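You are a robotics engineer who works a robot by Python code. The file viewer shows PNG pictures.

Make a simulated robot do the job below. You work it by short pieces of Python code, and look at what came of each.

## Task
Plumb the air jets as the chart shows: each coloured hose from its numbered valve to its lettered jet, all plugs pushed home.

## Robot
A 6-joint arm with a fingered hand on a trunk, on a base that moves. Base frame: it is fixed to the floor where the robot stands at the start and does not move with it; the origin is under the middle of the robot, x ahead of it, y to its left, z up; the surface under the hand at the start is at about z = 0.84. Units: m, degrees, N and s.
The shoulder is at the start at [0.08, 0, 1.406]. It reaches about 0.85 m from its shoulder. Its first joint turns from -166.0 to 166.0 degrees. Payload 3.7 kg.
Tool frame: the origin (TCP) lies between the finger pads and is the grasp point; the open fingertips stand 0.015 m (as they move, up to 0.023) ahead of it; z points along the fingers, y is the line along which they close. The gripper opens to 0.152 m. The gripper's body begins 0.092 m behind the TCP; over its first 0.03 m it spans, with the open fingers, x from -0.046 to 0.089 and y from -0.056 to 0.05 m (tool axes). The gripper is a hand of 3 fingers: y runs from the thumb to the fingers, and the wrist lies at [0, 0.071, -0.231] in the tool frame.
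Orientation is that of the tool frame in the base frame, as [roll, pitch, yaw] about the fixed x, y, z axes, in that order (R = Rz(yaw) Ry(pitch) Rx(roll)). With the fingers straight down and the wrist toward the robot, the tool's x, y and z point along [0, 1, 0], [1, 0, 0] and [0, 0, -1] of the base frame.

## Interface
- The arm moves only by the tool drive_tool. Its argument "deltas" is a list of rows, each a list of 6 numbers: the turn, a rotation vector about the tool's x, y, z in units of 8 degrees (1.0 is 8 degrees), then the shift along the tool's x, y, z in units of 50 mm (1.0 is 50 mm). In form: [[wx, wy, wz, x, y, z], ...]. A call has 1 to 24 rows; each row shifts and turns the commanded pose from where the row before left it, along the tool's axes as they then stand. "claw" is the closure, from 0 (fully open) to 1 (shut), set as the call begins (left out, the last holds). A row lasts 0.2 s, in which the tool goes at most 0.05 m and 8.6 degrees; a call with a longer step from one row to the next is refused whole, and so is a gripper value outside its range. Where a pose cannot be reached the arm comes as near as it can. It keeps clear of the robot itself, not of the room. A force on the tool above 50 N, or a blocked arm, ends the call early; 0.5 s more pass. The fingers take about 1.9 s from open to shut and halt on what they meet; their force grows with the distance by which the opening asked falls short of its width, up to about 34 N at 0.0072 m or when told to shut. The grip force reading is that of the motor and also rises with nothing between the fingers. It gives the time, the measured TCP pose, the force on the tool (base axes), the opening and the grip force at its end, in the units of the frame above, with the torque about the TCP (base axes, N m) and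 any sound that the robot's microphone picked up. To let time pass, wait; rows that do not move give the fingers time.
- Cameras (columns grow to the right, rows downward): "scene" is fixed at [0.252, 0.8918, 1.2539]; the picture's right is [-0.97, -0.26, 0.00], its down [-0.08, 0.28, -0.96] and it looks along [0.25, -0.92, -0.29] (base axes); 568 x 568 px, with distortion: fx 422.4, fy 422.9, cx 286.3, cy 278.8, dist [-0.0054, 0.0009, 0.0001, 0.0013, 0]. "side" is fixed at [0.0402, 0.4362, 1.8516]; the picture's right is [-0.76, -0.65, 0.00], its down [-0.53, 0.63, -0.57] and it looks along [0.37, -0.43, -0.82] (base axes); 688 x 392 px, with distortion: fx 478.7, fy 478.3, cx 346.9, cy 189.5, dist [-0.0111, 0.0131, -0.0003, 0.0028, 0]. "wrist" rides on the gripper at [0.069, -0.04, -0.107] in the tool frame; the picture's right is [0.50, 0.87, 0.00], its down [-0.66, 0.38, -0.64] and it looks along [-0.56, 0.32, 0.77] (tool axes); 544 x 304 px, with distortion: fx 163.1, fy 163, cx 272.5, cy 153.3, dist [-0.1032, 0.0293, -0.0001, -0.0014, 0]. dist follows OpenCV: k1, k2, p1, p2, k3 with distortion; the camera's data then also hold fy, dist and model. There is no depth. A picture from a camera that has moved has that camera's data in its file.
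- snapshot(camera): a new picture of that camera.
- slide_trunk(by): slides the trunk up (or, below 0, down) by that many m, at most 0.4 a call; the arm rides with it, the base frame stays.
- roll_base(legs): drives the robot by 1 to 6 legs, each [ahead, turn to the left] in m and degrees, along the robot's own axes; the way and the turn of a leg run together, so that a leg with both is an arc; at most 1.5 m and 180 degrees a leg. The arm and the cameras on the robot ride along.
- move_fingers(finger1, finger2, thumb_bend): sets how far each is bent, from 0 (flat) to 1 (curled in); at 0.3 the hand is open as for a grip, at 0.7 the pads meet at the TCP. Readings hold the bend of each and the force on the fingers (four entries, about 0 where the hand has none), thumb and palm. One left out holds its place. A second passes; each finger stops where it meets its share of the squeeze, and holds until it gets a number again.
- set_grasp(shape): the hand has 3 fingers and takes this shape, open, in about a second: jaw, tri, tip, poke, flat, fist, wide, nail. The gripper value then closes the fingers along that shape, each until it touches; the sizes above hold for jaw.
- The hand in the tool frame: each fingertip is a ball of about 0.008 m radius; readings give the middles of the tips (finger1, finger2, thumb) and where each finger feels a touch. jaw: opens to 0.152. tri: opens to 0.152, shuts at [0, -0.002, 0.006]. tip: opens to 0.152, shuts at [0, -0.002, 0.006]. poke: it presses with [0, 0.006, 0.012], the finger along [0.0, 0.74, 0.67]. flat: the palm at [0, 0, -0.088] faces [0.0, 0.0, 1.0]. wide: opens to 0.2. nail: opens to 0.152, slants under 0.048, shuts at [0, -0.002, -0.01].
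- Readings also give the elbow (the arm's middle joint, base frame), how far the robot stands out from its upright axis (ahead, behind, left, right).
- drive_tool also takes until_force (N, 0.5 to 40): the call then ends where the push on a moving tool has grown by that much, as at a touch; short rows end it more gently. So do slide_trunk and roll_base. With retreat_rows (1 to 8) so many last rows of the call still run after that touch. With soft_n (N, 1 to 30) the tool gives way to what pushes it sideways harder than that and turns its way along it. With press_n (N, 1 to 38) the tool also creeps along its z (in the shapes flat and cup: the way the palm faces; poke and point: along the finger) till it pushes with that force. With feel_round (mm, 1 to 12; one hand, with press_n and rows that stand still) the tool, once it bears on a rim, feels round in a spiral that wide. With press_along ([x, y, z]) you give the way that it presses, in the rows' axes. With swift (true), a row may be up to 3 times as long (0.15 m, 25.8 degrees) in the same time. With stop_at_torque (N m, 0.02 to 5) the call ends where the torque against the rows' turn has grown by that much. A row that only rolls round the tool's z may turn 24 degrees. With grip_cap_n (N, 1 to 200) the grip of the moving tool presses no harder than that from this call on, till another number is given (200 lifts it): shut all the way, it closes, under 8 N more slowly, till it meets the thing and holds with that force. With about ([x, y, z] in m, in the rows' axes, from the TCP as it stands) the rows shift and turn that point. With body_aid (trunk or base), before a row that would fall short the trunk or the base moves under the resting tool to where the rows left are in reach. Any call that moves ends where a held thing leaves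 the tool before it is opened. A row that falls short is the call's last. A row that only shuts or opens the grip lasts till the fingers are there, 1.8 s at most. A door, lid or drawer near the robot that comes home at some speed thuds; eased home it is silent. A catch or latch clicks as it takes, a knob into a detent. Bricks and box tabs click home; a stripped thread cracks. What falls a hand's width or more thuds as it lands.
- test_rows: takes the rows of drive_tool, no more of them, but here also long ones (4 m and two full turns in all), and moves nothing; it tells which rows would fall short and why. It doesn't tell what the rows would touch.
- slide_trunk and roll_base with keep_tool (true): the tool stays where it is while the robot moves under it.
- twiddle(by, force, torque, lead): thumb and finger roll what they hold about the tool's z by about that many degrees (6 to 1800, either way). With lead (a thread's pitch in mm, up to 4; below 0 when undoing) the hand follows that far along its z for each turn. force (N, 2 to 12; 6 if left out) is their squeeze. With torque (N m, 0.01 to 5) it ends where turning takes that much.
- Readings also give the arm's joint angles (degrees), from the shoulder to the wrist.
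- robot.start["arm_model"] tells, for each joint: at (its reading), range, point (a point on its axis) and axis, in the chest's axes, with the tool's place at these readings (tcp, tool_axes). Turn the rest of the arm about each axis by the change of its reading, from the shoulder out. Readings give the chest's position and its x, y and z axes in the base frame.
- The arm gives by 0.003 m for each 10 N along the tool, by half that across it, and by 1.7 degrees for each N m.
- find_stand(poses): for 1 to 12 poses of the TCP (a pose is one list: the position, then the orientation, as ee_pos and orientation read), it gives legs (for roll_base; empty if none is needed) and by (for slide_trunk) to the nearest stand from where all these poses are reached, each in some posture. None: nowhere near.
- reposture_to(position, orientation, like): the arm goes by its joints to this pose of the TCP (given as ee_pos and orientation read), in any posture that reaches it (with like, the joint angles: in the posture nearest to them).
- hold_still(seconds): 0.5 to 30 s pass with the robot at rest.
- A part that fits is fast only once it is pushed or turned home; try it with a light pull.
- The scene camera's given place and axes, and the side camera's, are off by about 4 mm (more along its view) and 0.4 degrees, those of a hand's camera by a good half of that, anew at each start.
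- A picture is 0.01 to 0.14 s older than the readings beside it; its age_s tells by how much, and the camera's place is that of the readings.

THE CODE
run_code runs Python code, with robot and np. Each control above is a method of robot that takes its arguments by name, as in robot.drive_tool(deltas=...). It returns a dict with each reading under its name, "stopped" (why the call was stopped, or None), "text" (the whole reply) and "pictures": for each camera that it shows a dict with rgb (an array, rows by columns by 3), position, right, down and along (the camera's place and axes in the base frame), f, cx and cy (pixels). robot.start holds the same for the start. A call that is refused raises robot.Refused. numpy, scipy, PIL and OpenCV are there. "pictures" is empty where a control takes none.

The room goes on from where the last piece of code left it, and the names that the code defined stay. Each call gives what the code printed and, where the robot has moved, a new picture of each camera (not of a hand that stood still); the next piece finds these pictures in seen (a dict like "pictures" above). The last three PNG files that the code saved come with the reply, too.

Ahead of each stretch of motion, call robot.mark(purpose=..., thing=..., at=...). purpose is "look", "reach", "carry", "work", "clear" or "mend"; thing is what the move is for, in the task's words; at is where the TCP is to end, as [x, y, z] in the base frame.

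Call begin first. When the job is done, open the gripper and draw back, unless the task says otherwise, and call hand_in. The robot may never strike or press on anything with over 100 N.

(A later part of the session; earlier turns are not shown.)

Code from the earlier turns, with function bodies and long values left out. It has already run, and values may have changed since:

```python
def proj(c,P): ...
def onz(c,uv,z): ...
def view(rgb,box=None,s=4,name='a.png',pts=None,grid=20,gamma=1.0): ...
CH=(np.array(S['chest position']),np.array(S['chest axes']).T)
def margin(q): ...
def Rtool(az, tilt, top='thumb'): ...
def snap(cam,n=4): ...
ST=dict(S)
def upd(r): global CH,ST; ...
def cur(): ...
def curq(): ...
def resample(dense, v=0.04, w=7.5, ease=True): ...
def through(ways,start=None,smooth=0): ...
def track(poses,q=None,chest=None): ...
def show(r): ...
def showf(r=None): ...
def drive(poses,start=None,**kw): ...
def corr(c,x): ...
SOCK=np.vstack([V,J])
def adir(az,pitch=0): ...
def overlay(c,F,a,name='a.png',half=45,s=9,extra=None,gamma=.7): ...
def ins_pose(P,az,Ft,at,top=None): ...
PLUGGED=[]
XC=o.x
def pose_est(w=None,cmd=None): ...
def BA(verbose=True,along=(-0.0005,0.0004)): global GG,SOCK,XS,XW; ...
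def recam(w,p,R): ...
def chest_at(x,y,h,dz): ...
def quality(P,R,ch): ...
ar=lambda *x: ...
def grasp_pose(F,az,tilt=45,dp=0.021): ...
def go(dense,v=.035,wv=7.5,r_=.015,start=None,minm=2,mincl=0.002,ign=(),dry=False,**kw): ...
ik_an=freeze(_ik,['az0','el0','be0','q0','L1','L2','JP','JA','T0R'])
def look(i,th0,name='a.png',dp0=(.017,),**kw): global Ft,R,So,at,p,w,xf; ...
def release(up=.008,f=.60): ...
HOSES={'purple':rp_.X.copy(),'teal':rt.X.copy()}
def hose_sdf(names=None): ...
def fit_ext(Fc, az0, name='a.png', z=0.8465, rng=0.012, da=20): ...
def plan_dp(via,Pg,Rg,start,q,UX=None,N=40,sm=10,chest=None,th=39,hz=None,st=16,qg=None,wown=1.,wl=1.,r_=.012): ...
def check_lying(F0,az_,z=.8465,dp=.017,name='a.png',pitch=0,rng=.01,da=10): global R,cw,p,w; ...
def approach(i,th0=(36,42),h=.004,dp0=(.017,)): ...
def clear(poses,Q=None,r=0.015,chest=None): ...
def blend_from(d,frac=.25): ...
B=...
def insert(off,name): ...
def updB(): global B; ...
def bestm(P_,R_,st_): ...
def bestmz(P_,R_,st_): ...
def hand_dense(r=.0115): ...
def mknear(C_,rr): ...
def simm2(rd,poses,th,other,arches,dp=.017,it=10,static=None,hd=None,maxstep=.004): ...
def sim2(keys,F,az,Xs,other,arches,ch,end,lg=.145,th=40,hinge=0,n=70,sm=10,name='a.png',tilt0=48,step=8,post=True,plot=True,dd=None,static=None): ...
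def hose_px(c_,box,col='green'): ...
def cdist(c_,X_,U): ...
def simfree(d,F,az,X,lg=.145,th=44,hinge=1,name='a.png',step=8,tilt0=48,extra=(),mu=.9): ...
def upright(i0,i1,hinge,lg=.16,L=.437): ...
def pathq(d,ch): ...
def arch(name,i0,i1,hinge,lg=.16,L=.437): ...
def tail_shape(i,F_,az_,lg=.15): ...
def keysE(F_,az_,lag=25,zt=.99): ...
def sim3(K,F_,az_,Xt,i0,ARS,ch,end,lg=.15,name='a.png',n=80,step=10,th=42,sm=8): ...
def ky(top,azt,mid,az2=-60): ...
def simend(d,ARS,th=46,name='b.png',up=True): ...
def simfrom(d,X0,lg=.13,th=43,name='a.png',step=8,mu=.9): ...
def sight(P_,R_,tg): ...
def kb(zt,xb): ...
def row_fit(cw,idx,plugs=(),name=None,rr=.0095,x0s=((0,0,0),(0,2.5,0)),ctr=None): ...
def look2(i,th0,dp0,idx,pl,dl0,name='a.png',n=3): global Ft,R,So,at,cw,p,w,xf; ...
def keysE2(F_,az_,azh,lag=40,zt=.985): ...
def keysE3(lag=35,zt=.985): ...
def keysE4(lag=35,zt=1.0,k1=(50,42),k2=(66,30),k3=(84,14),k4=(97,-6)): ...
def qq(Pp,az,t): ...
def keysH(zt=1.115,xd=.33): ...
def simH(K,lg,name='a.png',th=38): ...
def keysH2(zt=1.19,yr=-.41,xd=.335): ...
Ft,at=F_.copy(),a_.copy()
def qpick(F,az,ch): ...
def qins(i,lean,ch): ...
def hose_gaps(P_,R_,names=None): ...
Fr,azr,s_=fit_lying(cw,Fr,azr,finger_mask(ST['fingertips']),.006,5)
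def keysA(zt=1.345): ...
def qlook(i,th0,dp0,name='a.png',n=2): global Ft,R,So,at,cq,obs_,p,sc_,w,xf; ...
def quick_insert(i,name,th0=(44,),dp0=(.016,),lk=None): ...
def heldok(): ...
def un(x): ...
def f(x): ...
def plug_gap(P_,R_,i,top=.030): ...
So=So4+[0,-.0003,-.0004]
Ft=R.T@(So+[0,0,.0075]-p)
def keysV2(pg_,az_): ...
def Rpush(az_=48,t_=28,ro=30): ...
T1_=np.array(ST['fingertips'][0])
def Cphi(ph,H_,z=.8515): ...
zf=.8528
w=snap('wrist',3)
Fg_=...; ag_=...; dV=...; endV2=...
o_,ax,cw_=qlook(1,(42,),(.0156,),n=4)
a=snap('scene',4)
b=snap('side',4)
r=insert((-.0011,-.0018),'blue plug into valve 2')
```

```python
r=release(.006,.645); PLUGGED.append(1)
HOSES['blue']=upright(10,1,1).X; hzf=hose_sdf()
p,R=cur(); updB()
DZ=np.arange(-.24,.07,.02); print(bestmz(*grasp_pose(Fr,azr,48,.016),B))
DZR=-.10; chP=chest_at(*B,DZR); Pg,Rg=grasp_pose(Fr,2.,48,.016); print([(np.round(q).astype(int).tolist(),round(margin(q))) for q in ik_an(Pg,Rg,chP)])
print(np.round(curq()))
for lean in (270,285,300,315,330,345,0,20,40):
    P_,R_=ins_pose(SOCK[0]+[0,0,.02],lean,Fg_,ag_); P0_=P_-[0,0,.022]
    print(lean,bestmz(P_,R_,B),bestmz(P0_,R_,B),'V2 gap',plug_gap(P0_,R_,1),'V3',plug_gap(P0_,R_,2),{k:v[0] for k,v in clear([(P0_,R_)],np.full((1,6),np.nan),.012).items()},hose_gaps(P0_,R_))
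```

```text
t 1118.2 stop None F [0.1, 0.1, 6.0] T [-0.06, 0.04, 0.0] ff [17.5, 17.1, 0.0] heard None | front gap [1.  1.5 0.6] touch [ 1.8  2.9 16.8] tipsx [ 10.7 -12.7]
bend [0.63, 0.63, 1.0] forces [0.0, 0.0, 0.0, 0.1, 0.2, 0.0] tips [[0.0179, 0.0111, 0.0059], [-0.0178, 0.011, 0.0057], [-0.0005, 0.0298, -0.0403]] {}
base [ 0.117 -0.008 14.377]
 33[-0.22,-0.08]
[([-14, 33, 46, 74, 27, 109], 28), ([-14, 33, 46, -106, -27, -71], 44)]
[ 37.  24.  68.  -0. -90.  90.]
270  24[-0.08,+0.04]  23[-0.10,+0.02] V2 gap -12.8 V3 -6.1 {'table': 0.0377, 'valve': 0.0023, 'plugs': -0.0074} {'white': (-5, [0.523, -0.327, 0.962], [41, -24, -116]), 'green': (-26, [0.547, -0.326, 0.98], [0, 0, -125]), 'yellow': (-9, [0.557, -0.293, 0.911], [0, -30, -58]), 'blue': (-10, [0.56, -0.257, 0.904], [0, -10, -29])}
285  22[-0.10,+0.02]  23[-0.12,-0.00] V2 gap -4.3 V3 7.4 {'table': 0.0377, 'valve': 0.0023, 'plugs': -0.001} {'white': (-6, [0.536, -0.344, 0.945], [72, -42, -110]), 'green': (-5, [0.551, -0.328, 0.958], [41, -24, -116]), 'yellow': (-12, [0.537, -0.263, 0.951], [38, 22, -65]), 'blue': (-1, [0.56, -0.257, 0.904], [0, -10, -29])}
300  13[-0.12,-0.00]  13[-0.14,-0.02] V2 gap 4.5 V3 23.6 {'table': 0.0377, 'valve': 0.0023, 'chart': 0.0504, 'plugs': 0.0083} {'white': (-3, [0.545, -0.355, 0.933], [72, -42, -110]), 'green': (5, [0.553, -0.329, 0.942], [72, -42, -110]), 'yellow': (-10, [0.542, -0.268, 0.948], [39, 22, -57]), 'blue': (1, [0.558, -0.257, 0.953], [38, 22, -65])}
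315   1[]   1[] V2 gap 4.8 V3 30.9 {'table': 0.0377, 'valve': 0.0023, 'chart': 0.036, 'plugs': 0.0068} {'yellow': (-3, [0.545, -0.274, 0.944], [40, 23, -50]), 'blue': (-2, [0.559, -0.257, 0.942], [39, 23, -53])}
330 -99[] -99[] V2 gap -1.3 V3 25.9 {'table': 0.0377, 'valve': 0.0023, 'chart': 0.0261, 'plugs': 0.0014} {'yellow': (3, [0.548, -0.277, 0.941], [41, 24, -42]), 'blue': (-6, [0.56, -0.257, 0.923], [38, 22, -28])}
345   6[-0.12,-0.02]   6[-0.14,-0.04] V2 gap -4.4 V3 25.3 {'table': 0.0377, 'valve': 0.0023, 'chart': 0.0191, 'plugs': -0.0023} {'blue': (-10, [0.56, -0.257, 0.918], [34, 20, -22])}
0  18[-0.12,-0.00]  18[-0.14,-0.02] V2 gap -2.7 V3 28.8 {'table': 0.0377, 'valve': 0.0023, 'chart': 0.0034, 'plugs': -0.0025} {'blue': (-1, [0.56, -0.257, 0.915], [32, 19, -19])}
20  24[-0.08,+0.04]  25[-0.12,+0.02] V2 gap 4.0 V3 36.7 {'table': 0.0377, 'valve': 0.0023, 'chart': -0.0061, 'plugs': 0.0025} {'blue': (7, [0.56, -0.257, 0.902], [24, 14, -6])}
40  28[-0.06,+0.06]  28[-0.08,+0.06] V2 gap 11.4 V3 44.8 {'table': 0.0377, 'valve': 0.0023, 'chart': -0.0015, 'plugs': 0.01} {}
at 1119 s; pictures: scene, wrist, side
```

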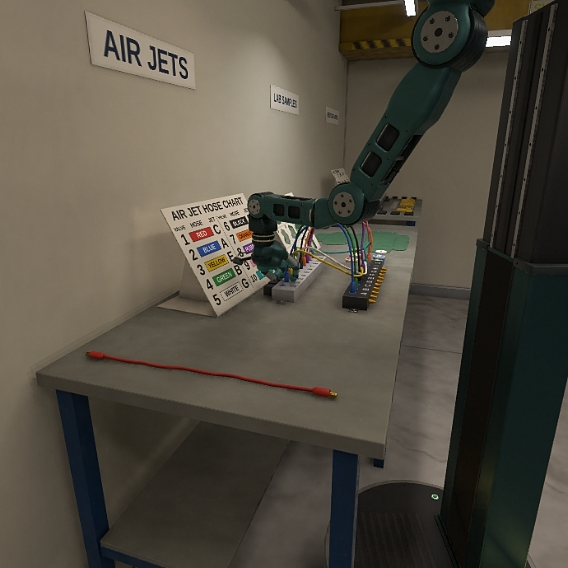

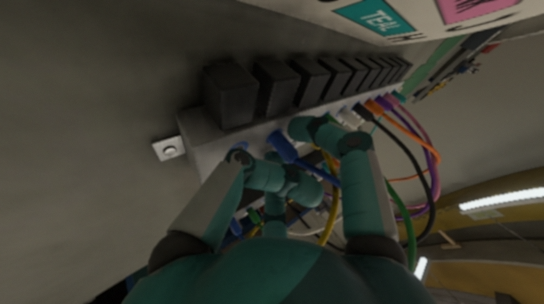

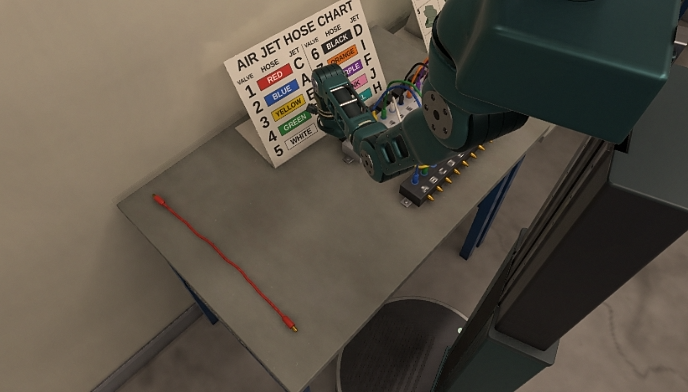

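```python
a=snap('scene',6); b=snap('side',6); cs=corr(b,XS); cc=corr(a,XC)
Ftr,aztr=fit_ext(onz(cs,(293.5,326),.8465),185,rng=.008,da=15); Hr=Ftr-adir(aztr)*.0295; print(Hr)
DZ=np.arange(-.3,.07,.02)
for st_ in (B,(.117,-.008,-5),(.06,-.023,14.4),(0.,-.04,14.4),(.09,-.1,0),(.05,-.12,0)):
    print(np.round(st_,2),[bestmz(*grasp_pose(Hr+adir(az_)*.03,az_,47,.016),st_) for az_ in (110,120,130,140)],'C',bestmz(*ins_pose(SOCK[12]+[0,0,.02],229,Fg_,ag_),st_),'V1',bestmz(*ins_pose(SOCK[0]+[0,0,.0],67,Fg_,ag_),st_),bestmz(*ins_pose(SOCK[0]+[0,0,.0],90,Fg_,ag_),st_))
```

```text
[0.3482 0.245  0.8465] 174.9 0.87
[0.3776 0.2423 0.8465]
[ 0.12 -0.01 14.38] [' 17[-0.16,+0.06]', ' 10[-0.14,+0.06]', '  6[+0.06,+0.06]', '  0[]'] C  19[+0.00,+0.06] V1  30[-0.06,+0.06]  26[-0.04,+0.06]
[ 0.12 -0.01 -5.  ] [' 22[-0.16,+0.06]', ' 15[-0.14,+0.06]', ' 10[-0.02,+0.06]', '  4[+0.04,+0.04]'] C  17[+0.00,+0.06] V1  29[-0.04,+0.06]  25[-0.04,+0.06]
[ 0.06 -0.02 14.4 ] [' 18[-0.16,+0.06]', ' 11[-0.16,+0.04]', '  4[+0.02,+0.02]', '-99[]'] C  20[+0.00,+0.06] V1  29[-0.08,+0.06]  32[-0.06,+0.06]
[ 0.   -0.04 14.4 ] [' 17[-0.18,+0.02]', '  9[-0.18,+0.00]', '  2[]', '-99[]'] C  21[-0.02,+0.06] V1  23[-0.14,-0.02]  27[-0.10,+0.04]
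[ 0.09 -0.1   0.  ] [' 34[-0.14,+0.06]', ' 24[-0.16,+0.04]', ' 16[-0.16,+0.02]', '  8[-0.18,-0.02]'] C  14[+0.02,+0.06] V1  30[-0.06,+0.06]  26[-0.04,+0.06]
[ 0.05 -0.12  0.  ] [' 33[-0.16,+0.04]', ' 24[-0.18,+0.00]', ' 15[-0.20,-0.02]', '  7[-0.22,-0.06]'] C  15[+0.02,+0.06] V1  28[-0.08,+0.06]  30[-0.06,+0.06]
at 1119 s; pictures: a.png
```

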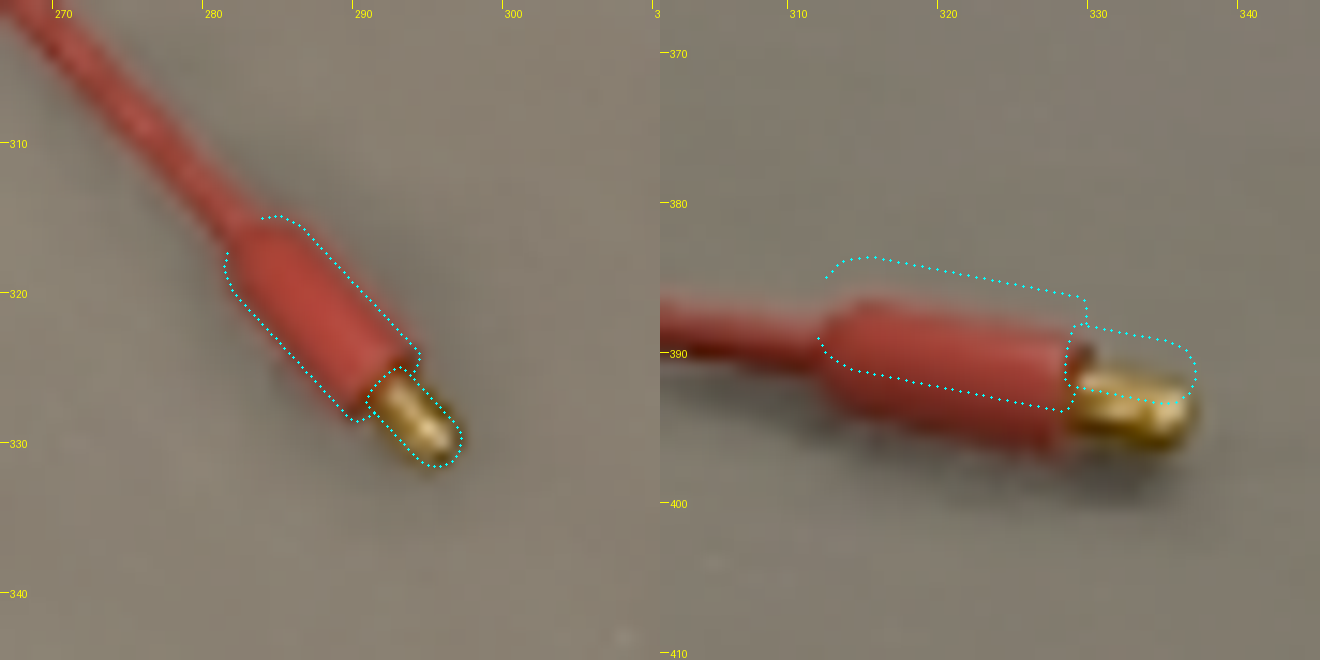

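```python
up_=1.4057+.066-CH[0][2]; chT=chest_at(*B,.066); p,R=cur(); p2=p+[0,0,up_]; print(up_)
Hr=Hr+[0,.008,0]; AZH=112; Rp=Rpush(AZH,28,30); T2_=np.array(ST['fingertips'][1])
Pp0=Cphi(aztr+18,Hr)-Rp@T2_; Pp1=Cphi(118,Hr)-Rp@T2_
for P_ in (Pp0,Pp1): print([(np.round(q).astype(int).tolist(),round(margin(q))) for q in ik_an(P_,Rp,chT)],quality(P_,Rp,chT)[::2])
for az_ in (115,120,125):
    P_,R_=grasp_pose(Hr+adir(az_)*.03,az_,47,.016); print(az_,[(np.round(q).astype(int).tolist(),round(margin(q))) for q in ik_an(P_,R_,chT)],quality(P_,R_,chT)[::2])
Pt=Pp0+[0,0,.035]; qg=quality(Pt,Rp,chT)[1]; print(np.round(qg))
p3=p2+adir(90)*.035+[0,0,.015]; qs=track([(p2,R),(p3,R)],curq(),chT)[-1]
dT=plan_dp([ar(.54,-.08,.98),ar(.45,.1,.97)],Pt,Rp,(p3,R),qs,None,N=24,qg=qg,hz=hzf,r_=.018,chest=chT)[0]
dT=through([(p3,R)],start=(p2,R))+dT[1:]; Q=track(dT,curq(),chT)
for i in range(0,len(dT),10): print(i,np.round(dT[i][0],3),np.round(Q[i]),hose_gaps(*dT[i]))
print(clear(dT,Q,.018,chT),min(margin(x) for x in Q),len(resample(dT,.04,8)))
```

```text
0.0383
[([0, -20, 90, 73, -80, 40], 35)] (np.float64(2.8817198458988837), np.float64(0.005763439691797767))
[([-14, -17, 88, 77, -68, 45], 47)] (np.float64(11.427517583523409), np.float64(0.022855035167046817))
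115 [([3, 7, 49, 80, -100, 55], 15)] (np.float64(15.444656211109887), np.float64(0.07483086093815289))
120 [([2, 11, 44, 77, -102, 53], 13)] (np.float64(12.54020904890865), np.float64(0.0748251606591454))
125 [([1, 15, 36, 74, -105, 49], 10)] (np.float64(10.203170079901028), np.float64(0.07481775682664976))
[ -0. -22. 100.  72. -82.  48.]
dp cost 20.8
0 [ 0.565 -0.247  0.925] [ 37.  25.  67.  -0. -90.  90.] {'yellow': (1, [0.521, -0.243, 0.957], [-36, 21, -25]), 'blue': (-1, [0.56, -0.257, 0.923], [-10, 6, 7])}
10 [ 0.563 -0.2    0.944] [ 32.  20.  78.   1. -97.  94.] {}
20 [ 0.555 -0.158  0.957] [  30.   15.   91.    7. -102.   94.] {}
30 [ 0.547 -0.117  0.969] [  28.   10.  101.   13. -106.   94.] {}
40 [ 0.537 -0.076  0.979] [  26.    6.  109.   20. -108.   95.] {}
50 [ 0.518 -0.036  0.978] [  25.    1.  115.   27. -108.   94.] {}
60 [0.499 0.003 0.975] [  23.   -3.  118.   34. -108.   93.] {}
70 [0.479 0.042 0.973] [  22.   -6.  120.   41. -108.   91.] {}
80 [0.459 0.081 0.971] [  20.   -9.  120.   47. -108.   88.] {}
90 [0.438 0.118 0.962] [  17.  -11.  118.   53. -106.   83.] {}
100 [0.415 0.152 0.946] [  15.  -14.  114.   58. -103.   76.] {}
110 [0.393 0.186 0.93 ] [ 11. -17. 109.  63. -98.  67.] {}
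120 [0.37  0.22  0.914] [  5. -20. 103.  68. -90.  56.] {}
{'table': (0.0358, 126, 5), 'valve': (0.0411, 0, 4), 'chart': (0.0422, 0, 13), 'plugs': (0.0107, 0, 4), 'column': (-0.008, 126, 16)} 6.981420128971891 16
at 1119 s; pictures: none, as the robot has not moved
```

```python
for AZH,t_,ro in ((112,28,30),(120,28,30),(128,28,30),(120,33,24),(126,33,24),(120,36,22),(126,36,20)):
    Rp=Rpush(AZH,t_,ro); Pp0=Cphi(aztr+18,Hr,.8528)-Rp@T2_; Pp1=Cphi(118,Hr,.8528)-Rp@T2_
    print(AZH,t_,ro,[(round(quality(P_,Rp,chT)[0]),round(quality(P_,Rp,chT)[2],3)) for P_ in (Pp0+[0,0,.035],Pp0,Pp1)],clear([(Pp0,Rp)],np.full((1,6),np.nan),.0178),'f1 up %.3f'%(Rp@(T1_-T2_))[2])
```

```text
112 28 30 [(-4, np.float64(-0.008)), (3, np.float64(0.005)), (11, np.float64(0.022))] {'table': (0.0023, 0, 5)} f1 up 0.017
120 28 30 [(7, np.float64(0.014)), (14, np.float64(0.027)), (21, np.float64(0.042))] {'table': (0.0023, 0, 5)} f1 up 0.017
128 28 30 [(15, np.float64(0.038)), (18, np.float64(0.051)), (28, np.float64(0.065))] {'table': (0.0023, 0, 5)} f1 up 0.017
120 33 24 [(16, np.float64(0.042)), (19, np.float64(0.056)), (29, np.float64(0.069))] {'table': (0.0028, 0, 5)} f1 up 0.014
126 33 24 [(11, np.float64(0.061)), (14, np.float64(0.075)), (23, np.float64(0.088))] {'table': (0.0028, 0, 5)} f1 up 0.014
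120 36 22 [(13, np.float64(0.056)), (16, np.float64(0.071)), (25, np.float64(0.082))] {'table': (0.0027, 0, 5)} f1 up 0.013
126 36 20 [(9, np.float64(0.079)), (11, np.float64(0.094)), (20, np.float64(0.107))] {'table': (0.0031, 0, 5)} f1 up 0.012
at 1119 s; pictures: none, as the robot has not moved
```

```python
Rp=Rpush(118,33,26); Pp0=Cphi(aztr+18,Hr,.8528)-Rp@T2_; Pt=Pp0+[0,0,.035]; qg=quality(Pt,Rp,chT)[1]
dT=plan_dp([ar(.54,-.08,.98),ar(.45,.1,.97)],Pt,Rp,(p3,R),qs,None,N=24,qg=qg,hz=hzf,r_=.018,chest=chT)[0]
dT=through([(p3,R)],start=(p2,R))+dT[1:]; Q=track(dT,curq(),chT); cl=clear(dT,Q,.018,chT); print(cl,min(margin(x) for x in Q))
if cl.get('column',(1,))[0]>.005:
    robot.mark(purpose='clear',thing='draw back from the blue plug',at=[float(v) for v in p3])
    r=upd(robot.slide_trunk(by=float(up_))); show(r)
    robot.mark(purpose='reach',thing='red hose, near plug',at=[float(v) for v in Pp0])
    r=go(blend_from(dT,.1),v=.04,wv=8,ign=('plugs',))
    Ftr,aztr=check_lying(Hr+adir(aztr)*.0295,aztr,rng=.012,da=8)
    a=snap('scene',8); b=snap('side',8); cs=corr(b,XS); cc=corr(a,XC)
    view(a['rgb'],(250,190,420,320),s=7,name='b.png',gamma=.7); view(b['rgb'],(330,60,510,220),s=7,name='c.png',gamma=.7)
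```

```text
dp cost 10.8
{'table': (0.0373, 126, 5), 'valve': (0.0411, 0, 4), 'chart': (0.0422, 0, 13), 'plugs': (0.0107, 0, 4), 'column': (0.0254, 114, 16)} 6.968827394121774
t 1120.3 stop None pos [0.566, -0.2468, 0.9249] rpy [139.8, -1.5, -22.8] F [0.4, -0.3, -0.6] w 0.0375 ff 0.1 q [37.1, 24.3, 0.0, 67.3, -0.3, -90.2, 90.1] chest [0.118, -0.0084, 1.4708]
rows 16 margin 6.7 step 10.6 q3min 70 {'table': (0.0391, 15, 5), 'valve': (0.0472, 0, 4), 'chart': (0.0472, 0, 13), 'plugs': (0.0188, 0, 0), 'column': (0.0242, 13, 16)} qend [  4. -16.  94.  73. -96.  49.]
t 1124.0 stop None pos [0.3561, 0.2413, 0.905] rpy [-146.9, -25.9, 27.9] F [0.8, -0.4, -0.3] w 0.0376 ff 0.0 q [4.3, -15.6, 0.0, 93.6, 73.0, -96.6, 48.8] chest [0.1177, -0.0082, 1.4708]
plug [0.3468 0.2539 0.8465] az 173.9 score 0.63 | hand az 133.8; tips behind front 16.9, side 13.1, above axis 49.5 mm
at 1124 s; pictures: scene, wrist, side, a.png, b.png, c.png
```

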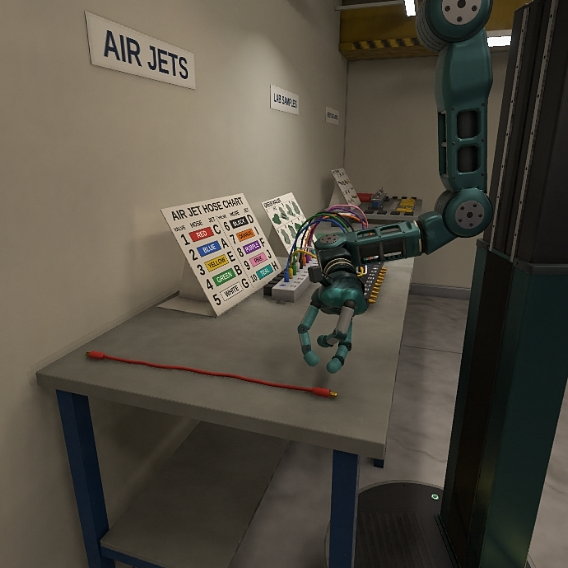

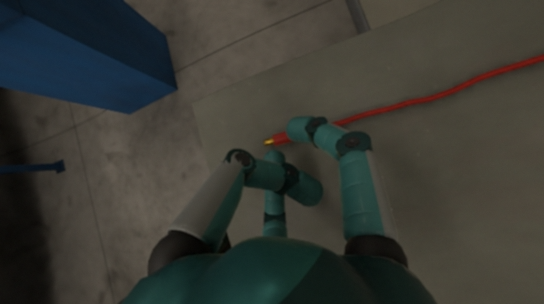

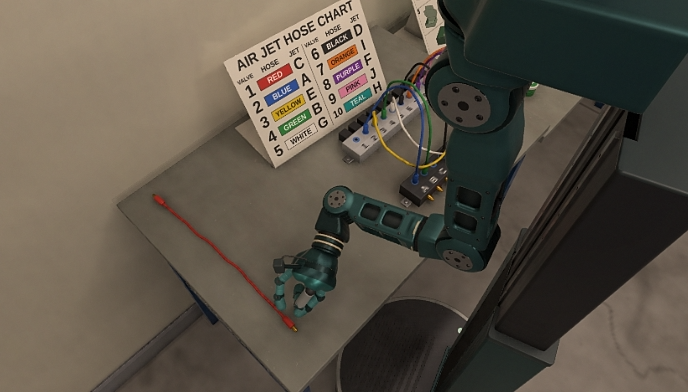

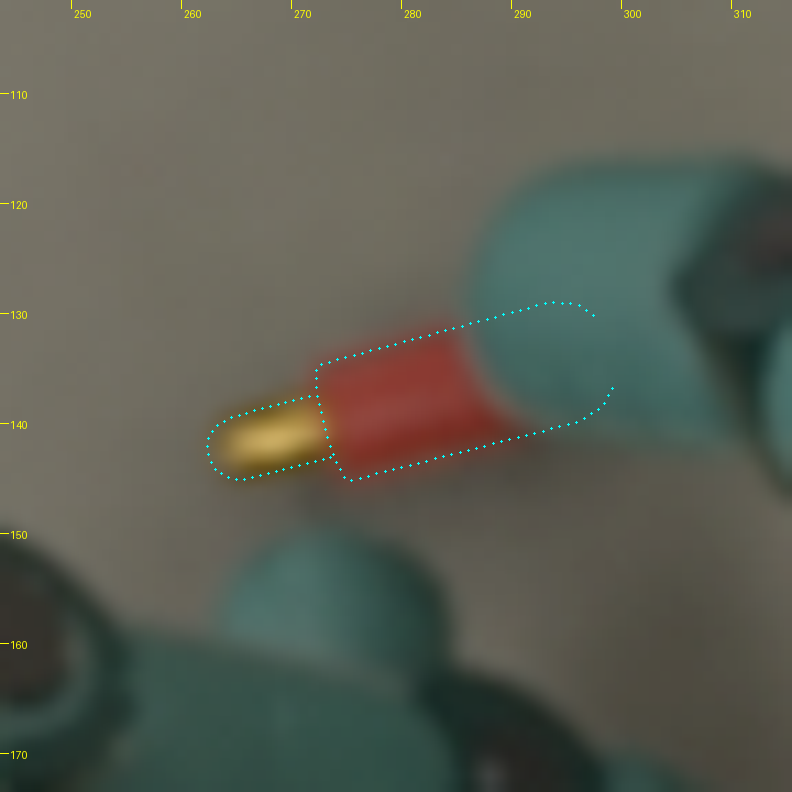

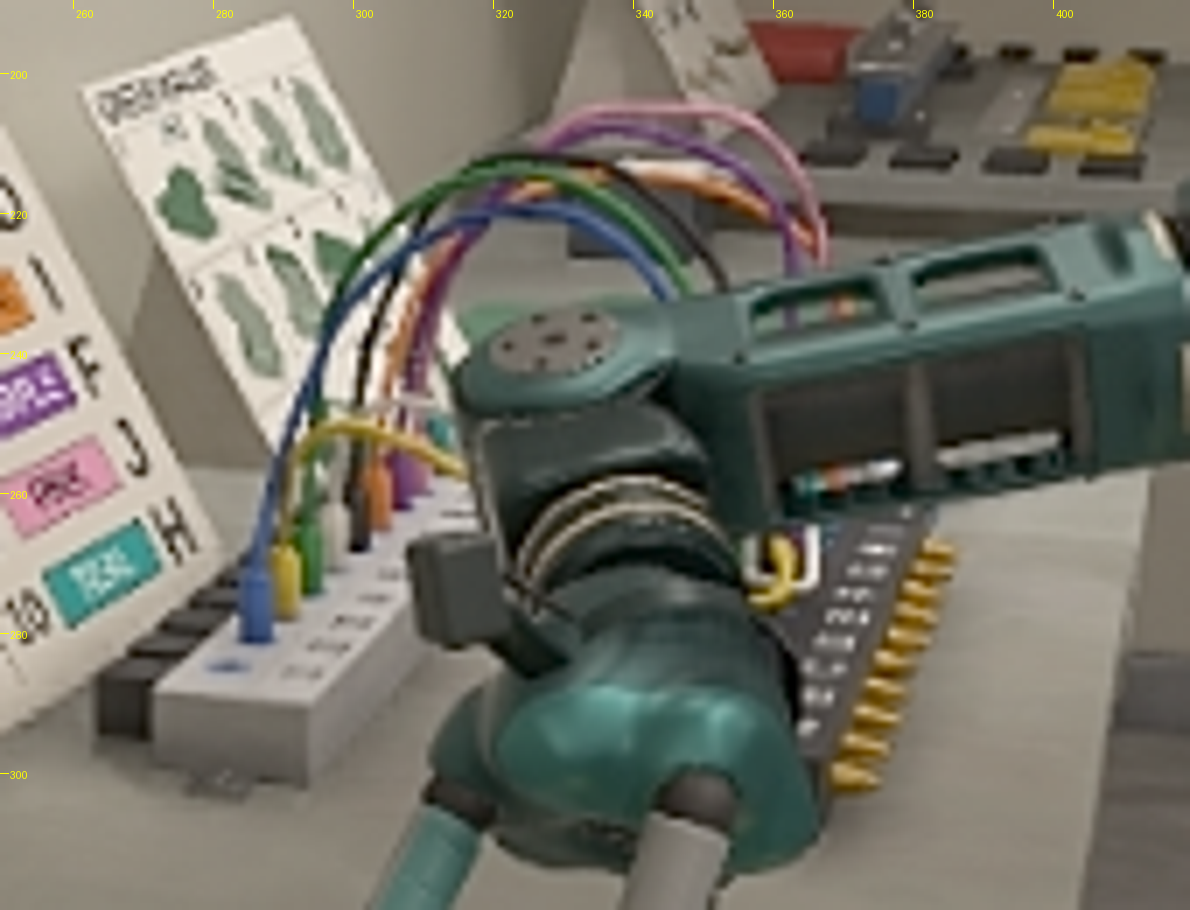

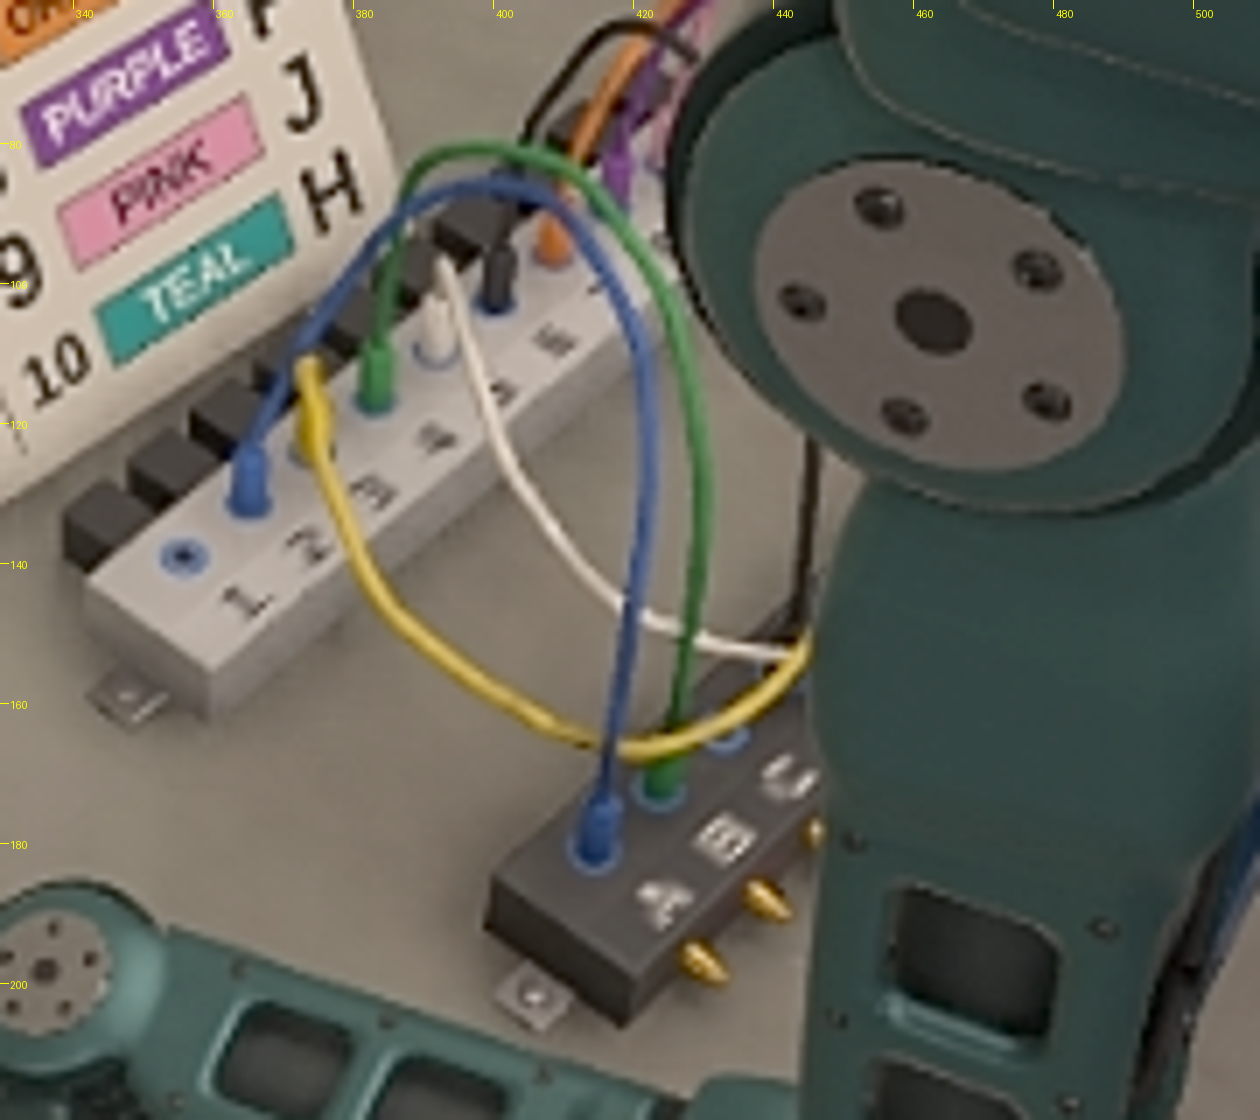

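```python
Hr=Ftr-adir(aztr)*.0295; T2_=np.array(ST['fingertips'][1])
Cs=[Cphi(aztr+18,Hr,zf+.023),Cphi(aztr+18,Hr,zf+.012),Cphi(aztr+15,Hr,zf)]+[Cphi(ph,Hr,zf) for ph in (170,152,134,118)]
ps=[(c__-Rp@T2_,Rp) for c__ in Cs]; Q=track(ps); print(np.round(Q[[0,-1]]),clear(ps,Q,.0178))
robot.mark(purpose='work',thing='swing the near red plug round for the grasp',at=[float(v) for v in ps[-1][0]])
r=drive(ps,start=(p,R),until_force=4)
w=snap('wrist',3); view(w['rgb'],(200,70,440,200),s=5,name='b.png',gamma=.6); showf()
b=snap('side',4); view(b['rgb'],(240,260,340,350),s=9,name='c.png',gamma=.7)
```

```text
[[  4. -15.  90.  73. -96.  46.]
 [ -7. -11.  82.  76. -84.  45.]] {'table': (0.0021, 6, 5), 'column': (0.0341, 0, 16)}
t 1127.6 stop None pos [0.3575, 0.2839, 0.8701] rpy [-146.9, -26.3, 28.1] F [-0.2, -0.7, -1.2] w 0.0377 ff 0.0 q [-7.6, -11.2, 0.0, 81.9, 76.2, -83.5, 44.4] chest [0.1179, -0.0082, 1.4708]
bend [0.64, 0.64, 1.0] forces [0.0, 0.1, 0.0, 0.0, 0.1, 0.0] tips [[0.0184, 0.0093, 0.0068], [-0.018, 0.0096, 0.0061], [0.0, 0.03, -0.0397]] {}
at 1128 s; pictures: scene, wrist, side, b.png, c.png
```

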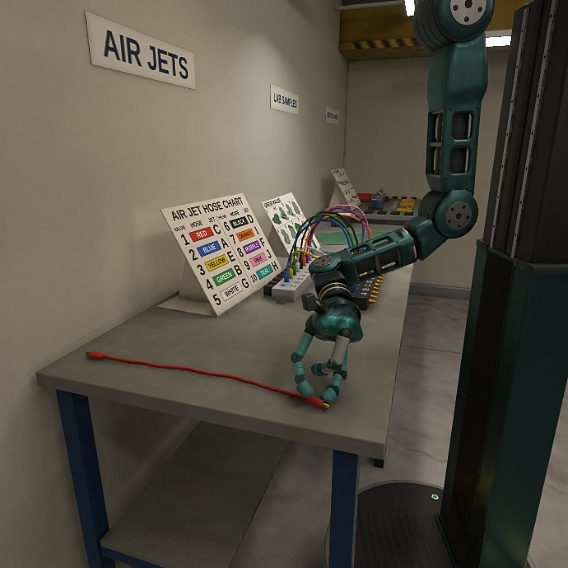

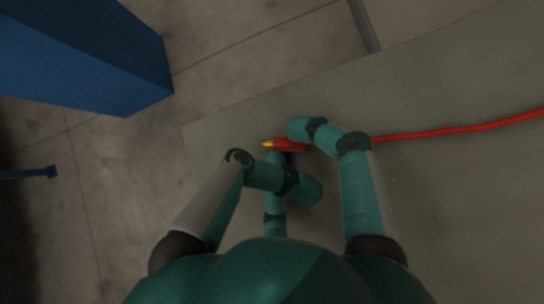

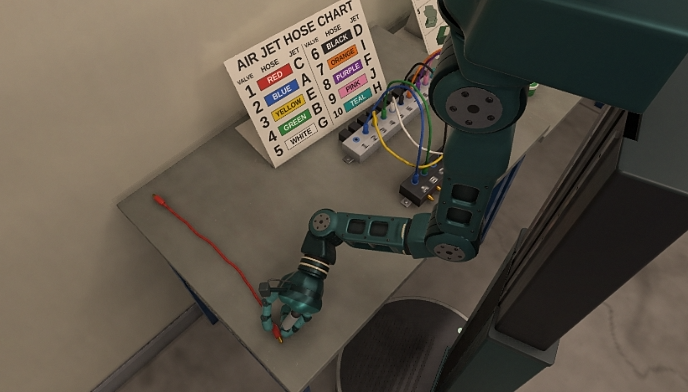

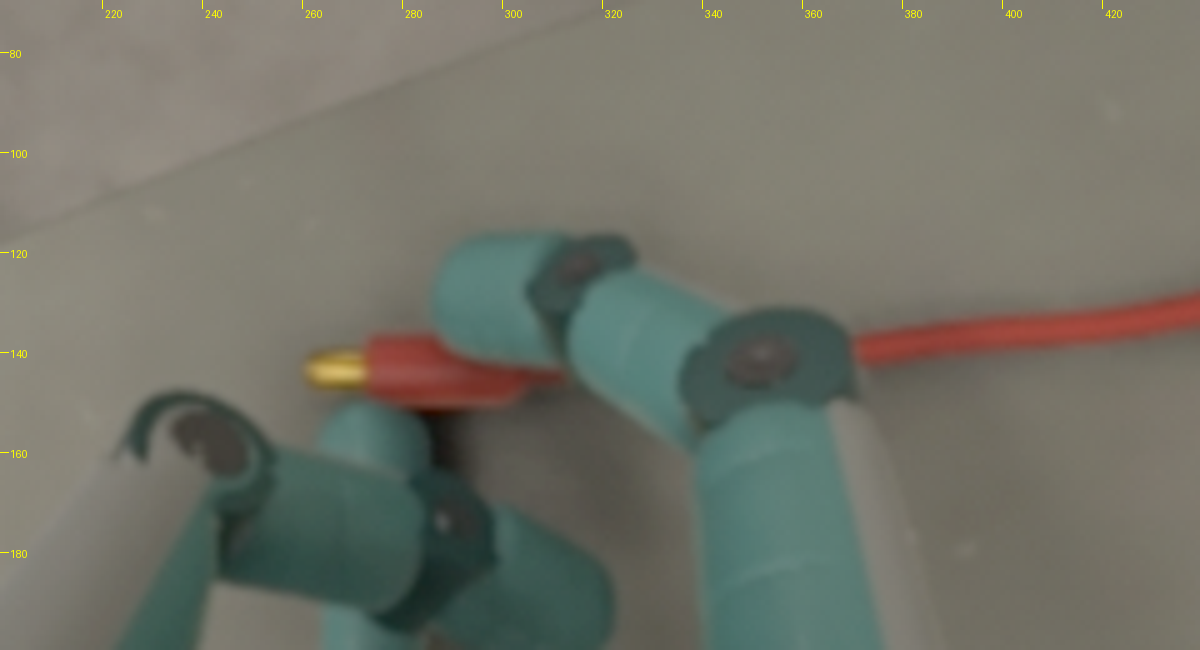

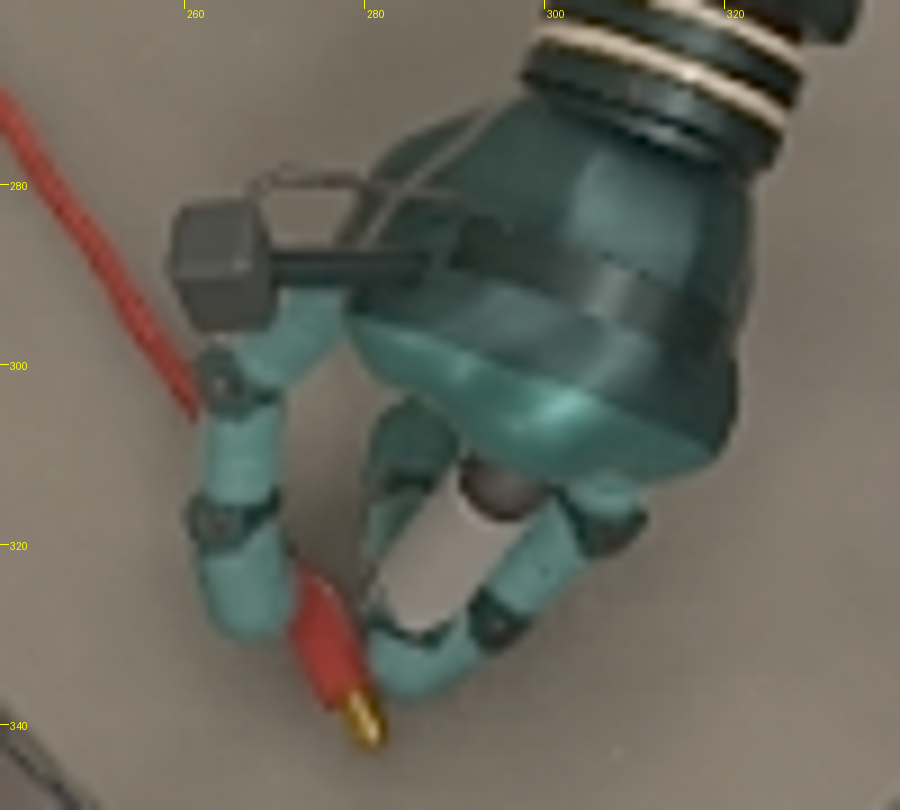

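```python
p,R=pose_est(w); cw=corr(recam(w,p,R),XW); F0_=onz(cw,(273.5,143.5),.8465)
Ftr,aztr=check_lying(F0_,163,rng=.004,da=10); Hr=Ftr-adir(aztr)*.0295
Xh=np.array([onz(cw,u,.843) for u in [(310,145),(372,139.5),(400,136),(440,131.5),(490,125),(540,111)]]); print(np.round(Xh,3))
print([np.round(p+R@np.array(t),4) for t in ST['fingertips'][:2]])
for az_ in (120,125,130,135,140,145):
    print(az_,[(t_,round(quality(*grasp_pose(Hr+adir(az_)*.03,az_,t_,.016),None)[0]),round(quality(grasp_pose(Hr+adir(az_)*.03,az_,t_,.016)[0]+[0,0,.025],Rtool(az_,t_),None)[0])) for t_ in (48,44,40)])
for t_ in (0,10,20,30): print(t_,round(quality(*grasp_pose(Ftr,aztr,t_,.016),None)[0]))
```

```text
plug [0.3535 0.2886 0.8465] az 160.2 score 0.63 | hand az 134.1; tips behind front 11.8, side 2.8, above axis 14.5 mm
[[0.385 0.275 0.843]
 [0.44  0.261 0.843]
 [0.464 0.255 0.843]
 [0.497 0.247 0.843]
 [0.532 0.24  0.843]
 [0.557 0.24  0.843]]
[array([0.3779, 0.2899, 0.8688]), array([0.3493, 0.2739, 0.8531])]
120 [(48, 16, 15), (44, 19, 17), (40, 21, 20)]
125 [(48, 6, 11), (44, 16, 14), (40, 18, 16)]
130 [(48, -99, 9), (44, 13, 10), (40, 15, 12)]
135 [(48, -99, 7), (44, -99, 8), (40, 12, 9)]
140 [(48, -99, -99), (44, -99, 6), (40, 8, 7)]
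145 [(48, -99, -99), (44, -99, 1), (40, -99, 4)]
0 14
10 9
20 6
30 7
at 1128 s; pictures: a.png
```

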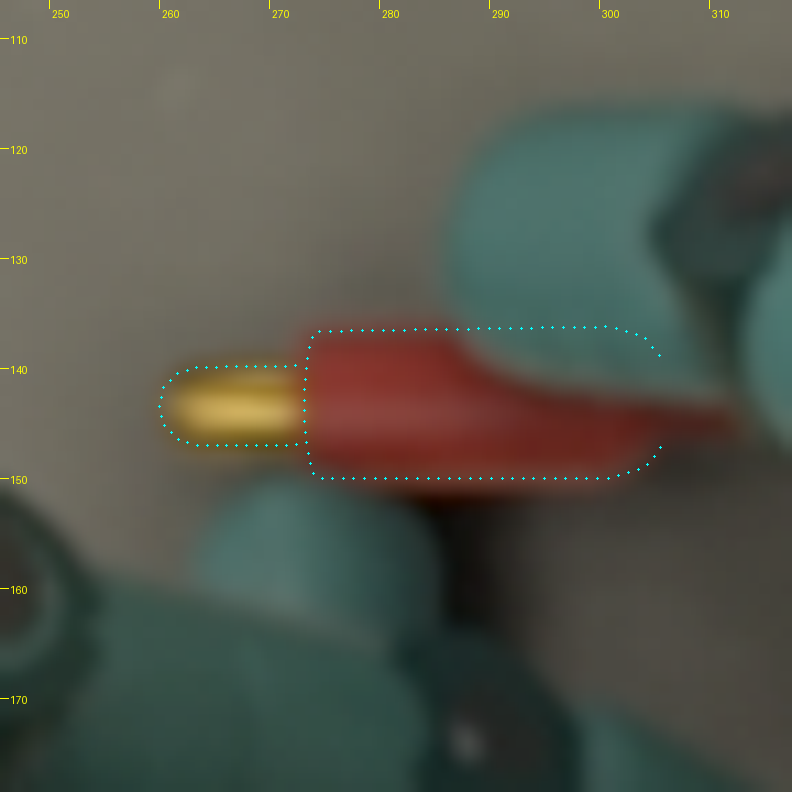

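```python
Tm=(np.array(ST['fingertips'][0])+np.array(ST['fingertips'][1]))/2; Cc=np.r_[(Hr+adir(aztr)*.0165)[:2],.8518]
def ast(az_,t_,dz=0): R_=Rtool(az_,t_); return Cc+[0,0,dz]-R_@Tm,R_
d=through([ast(129,39),ast(91,40)],start=(p,R)); ps=resample(d,.02,7.5); Q=track(ps); print(len(ps),[round(margin(x)) for x in Q],clear(ps,Q,.0182))
ax0=adir(aztr); print([round(float(np.linalg.norm(np.cross(x[0]+x[1]@np.array(t)-Hr,ax0)))*1000,1) for x in ps[:5] for t in ST['fingertips'][:2]])
robot.mark(purpose='mend',thing='swing the near red plug between the two fingertips',at=[float(v) for v in ps[-1][0]])
r=drive(ps,start=(p,R),until_force=4)
w=snap('wrist',3); view(w['rgb'],(200,70,440,200),s=5,name='b.png',gamma=.6); showf()
b=snap('side',4); view(b['rgb'],(240,260,340,350),s=9,name='c.png',gamma=.7)
```

```text
11 [29, 25, 21, 17, 15, 20, 25, 31, 37, 45, 49] {'table': (0.0023, 0, 5), 'column': (0.0505, 10, 16)}
[22.8, 16.6, 20.3, 16.6, 18.3, 16.7, 17.1, 16.7, 16.4, 16.6]
t 1130.5 stop None pos [0.3651, 0.2858, 0.8642] rpy [-140.5, -0.1, 0.9] F [-0.4, 0.2, -0.5] w 0.0363 ff 0.8 q [-8.3, -12.5, 0.0, 79.8, 88.4, -66.1, 69.6] chest [0.1177, -0.0082, 1.4708]
bend [0.65, 0.65, 1.0] forces [0.6, 0.4, 0.0, 0.0, 0.1, 0.1] tips [[0.0163, 0.0089, 0.0037], [-0.0158, 0.0093, 0.0056], [0.0, 0.03, -0.0397]] {'touch': [[0.0105, 0.0146, 0.0059], [-0.0098, 0.0078, 0.0103], None]}
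at 1131 s; pictures: scene, wrist, side, b.png, c.png
```

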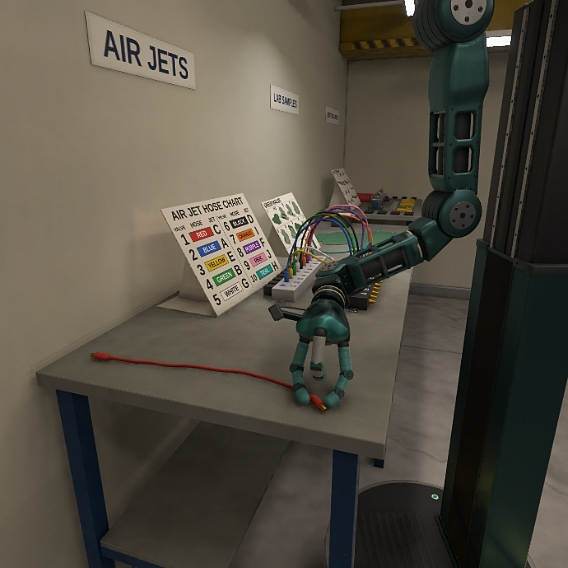

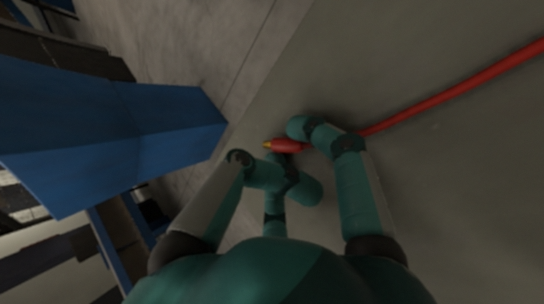

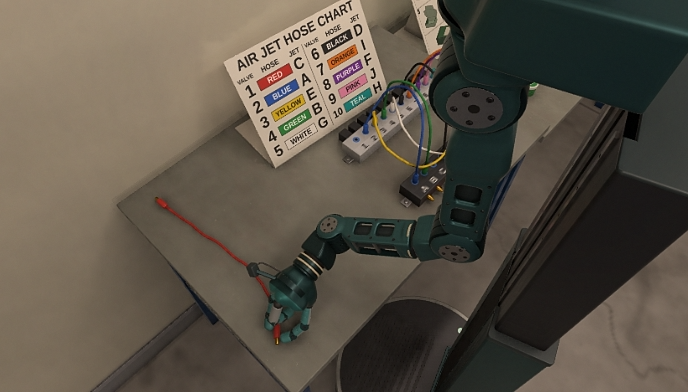

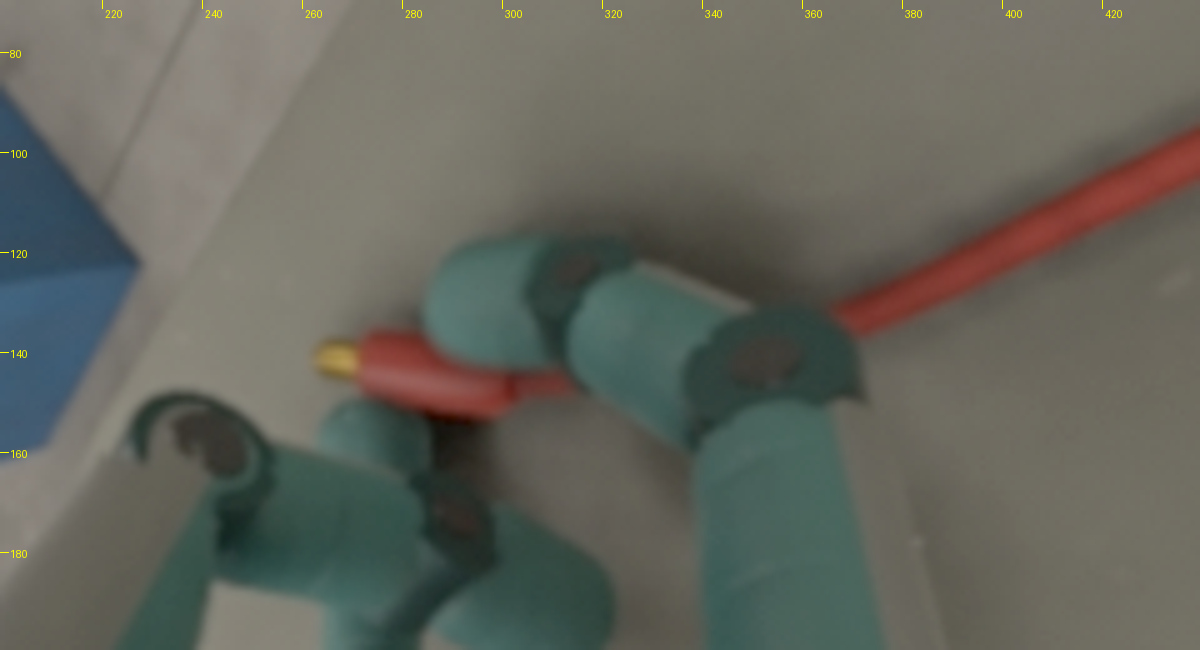

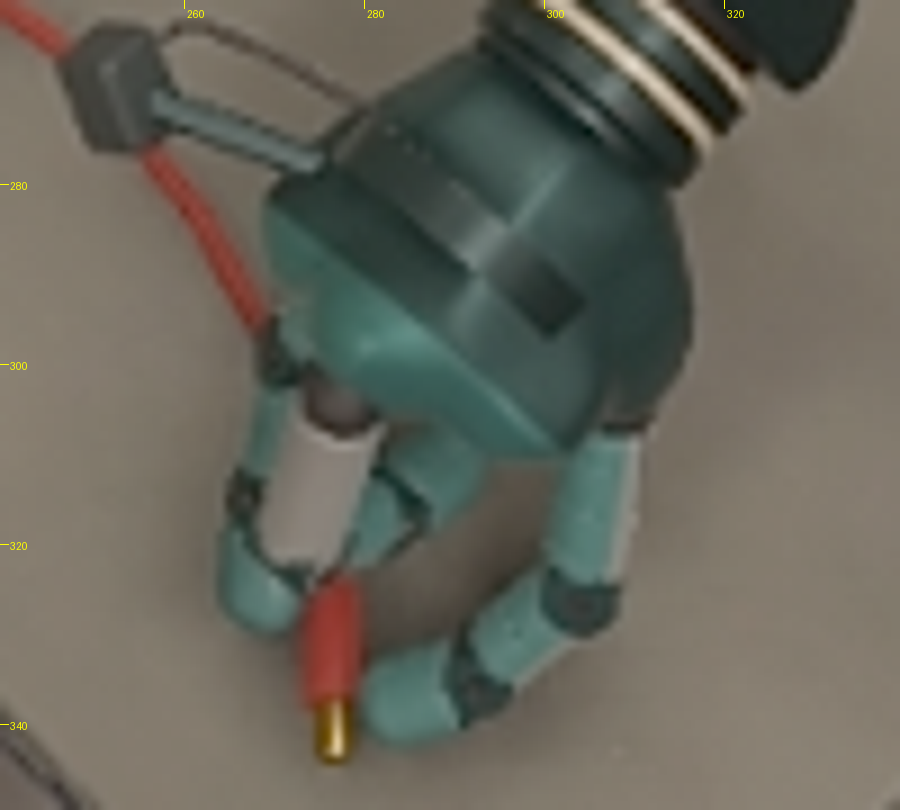

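```python
p,R=pose_est(w); cw=corr(recam(w,p,R),XW); F0_=onz(cw,(273,142),.8465)
Ftr,aztr=check_lying(F0_,135,rng=.004,da=12); Hr=Ftr-adir(aztr)*.0295; print(Hr)
Xh=np.array([onz(cw,u,.8435) for u in [(304,146.3),(312,146),(370,133.5),(400,117.5),(438,98),(490,71),(540,46)]]); print(np.round(Xh,3),np.round(np.degrees(np.arctan2(*(Xh[:-1]-Xh[1:]).T[1::-1]))))
b=snap('side',6); a=snap('scene',6); cs=corr(b,XS); cc=corr(a,XC)
view(b['rgb'],(130,170,320,360),s=6,name='b.png',gamma=.7); view(a['rgb'],(70,320,360,430),s=5,name='c.png',gamma=.7)
```

```text
plug [0.355  0.2934 0.8465] az 134.2 score 0.55 | hand az 91.0; tips behind front 15.9, side 0.2, above axis 8.4 mm
[0.3756 0.2722 0.8465]
[[0.374 0.271 0.844]
 [0.379 0.266 0.844]
 [0.418 0.242 0.844]
 [0.438 0.237 0.844]
 [0.458 0.232 0.844]
 [0.476 0.227 0.844]
 [0.487 0.225 0.844]] [138. 148. 165. 165. 167. 168.]
at 1131 s; pictures: a.png, b.png, c.png
```

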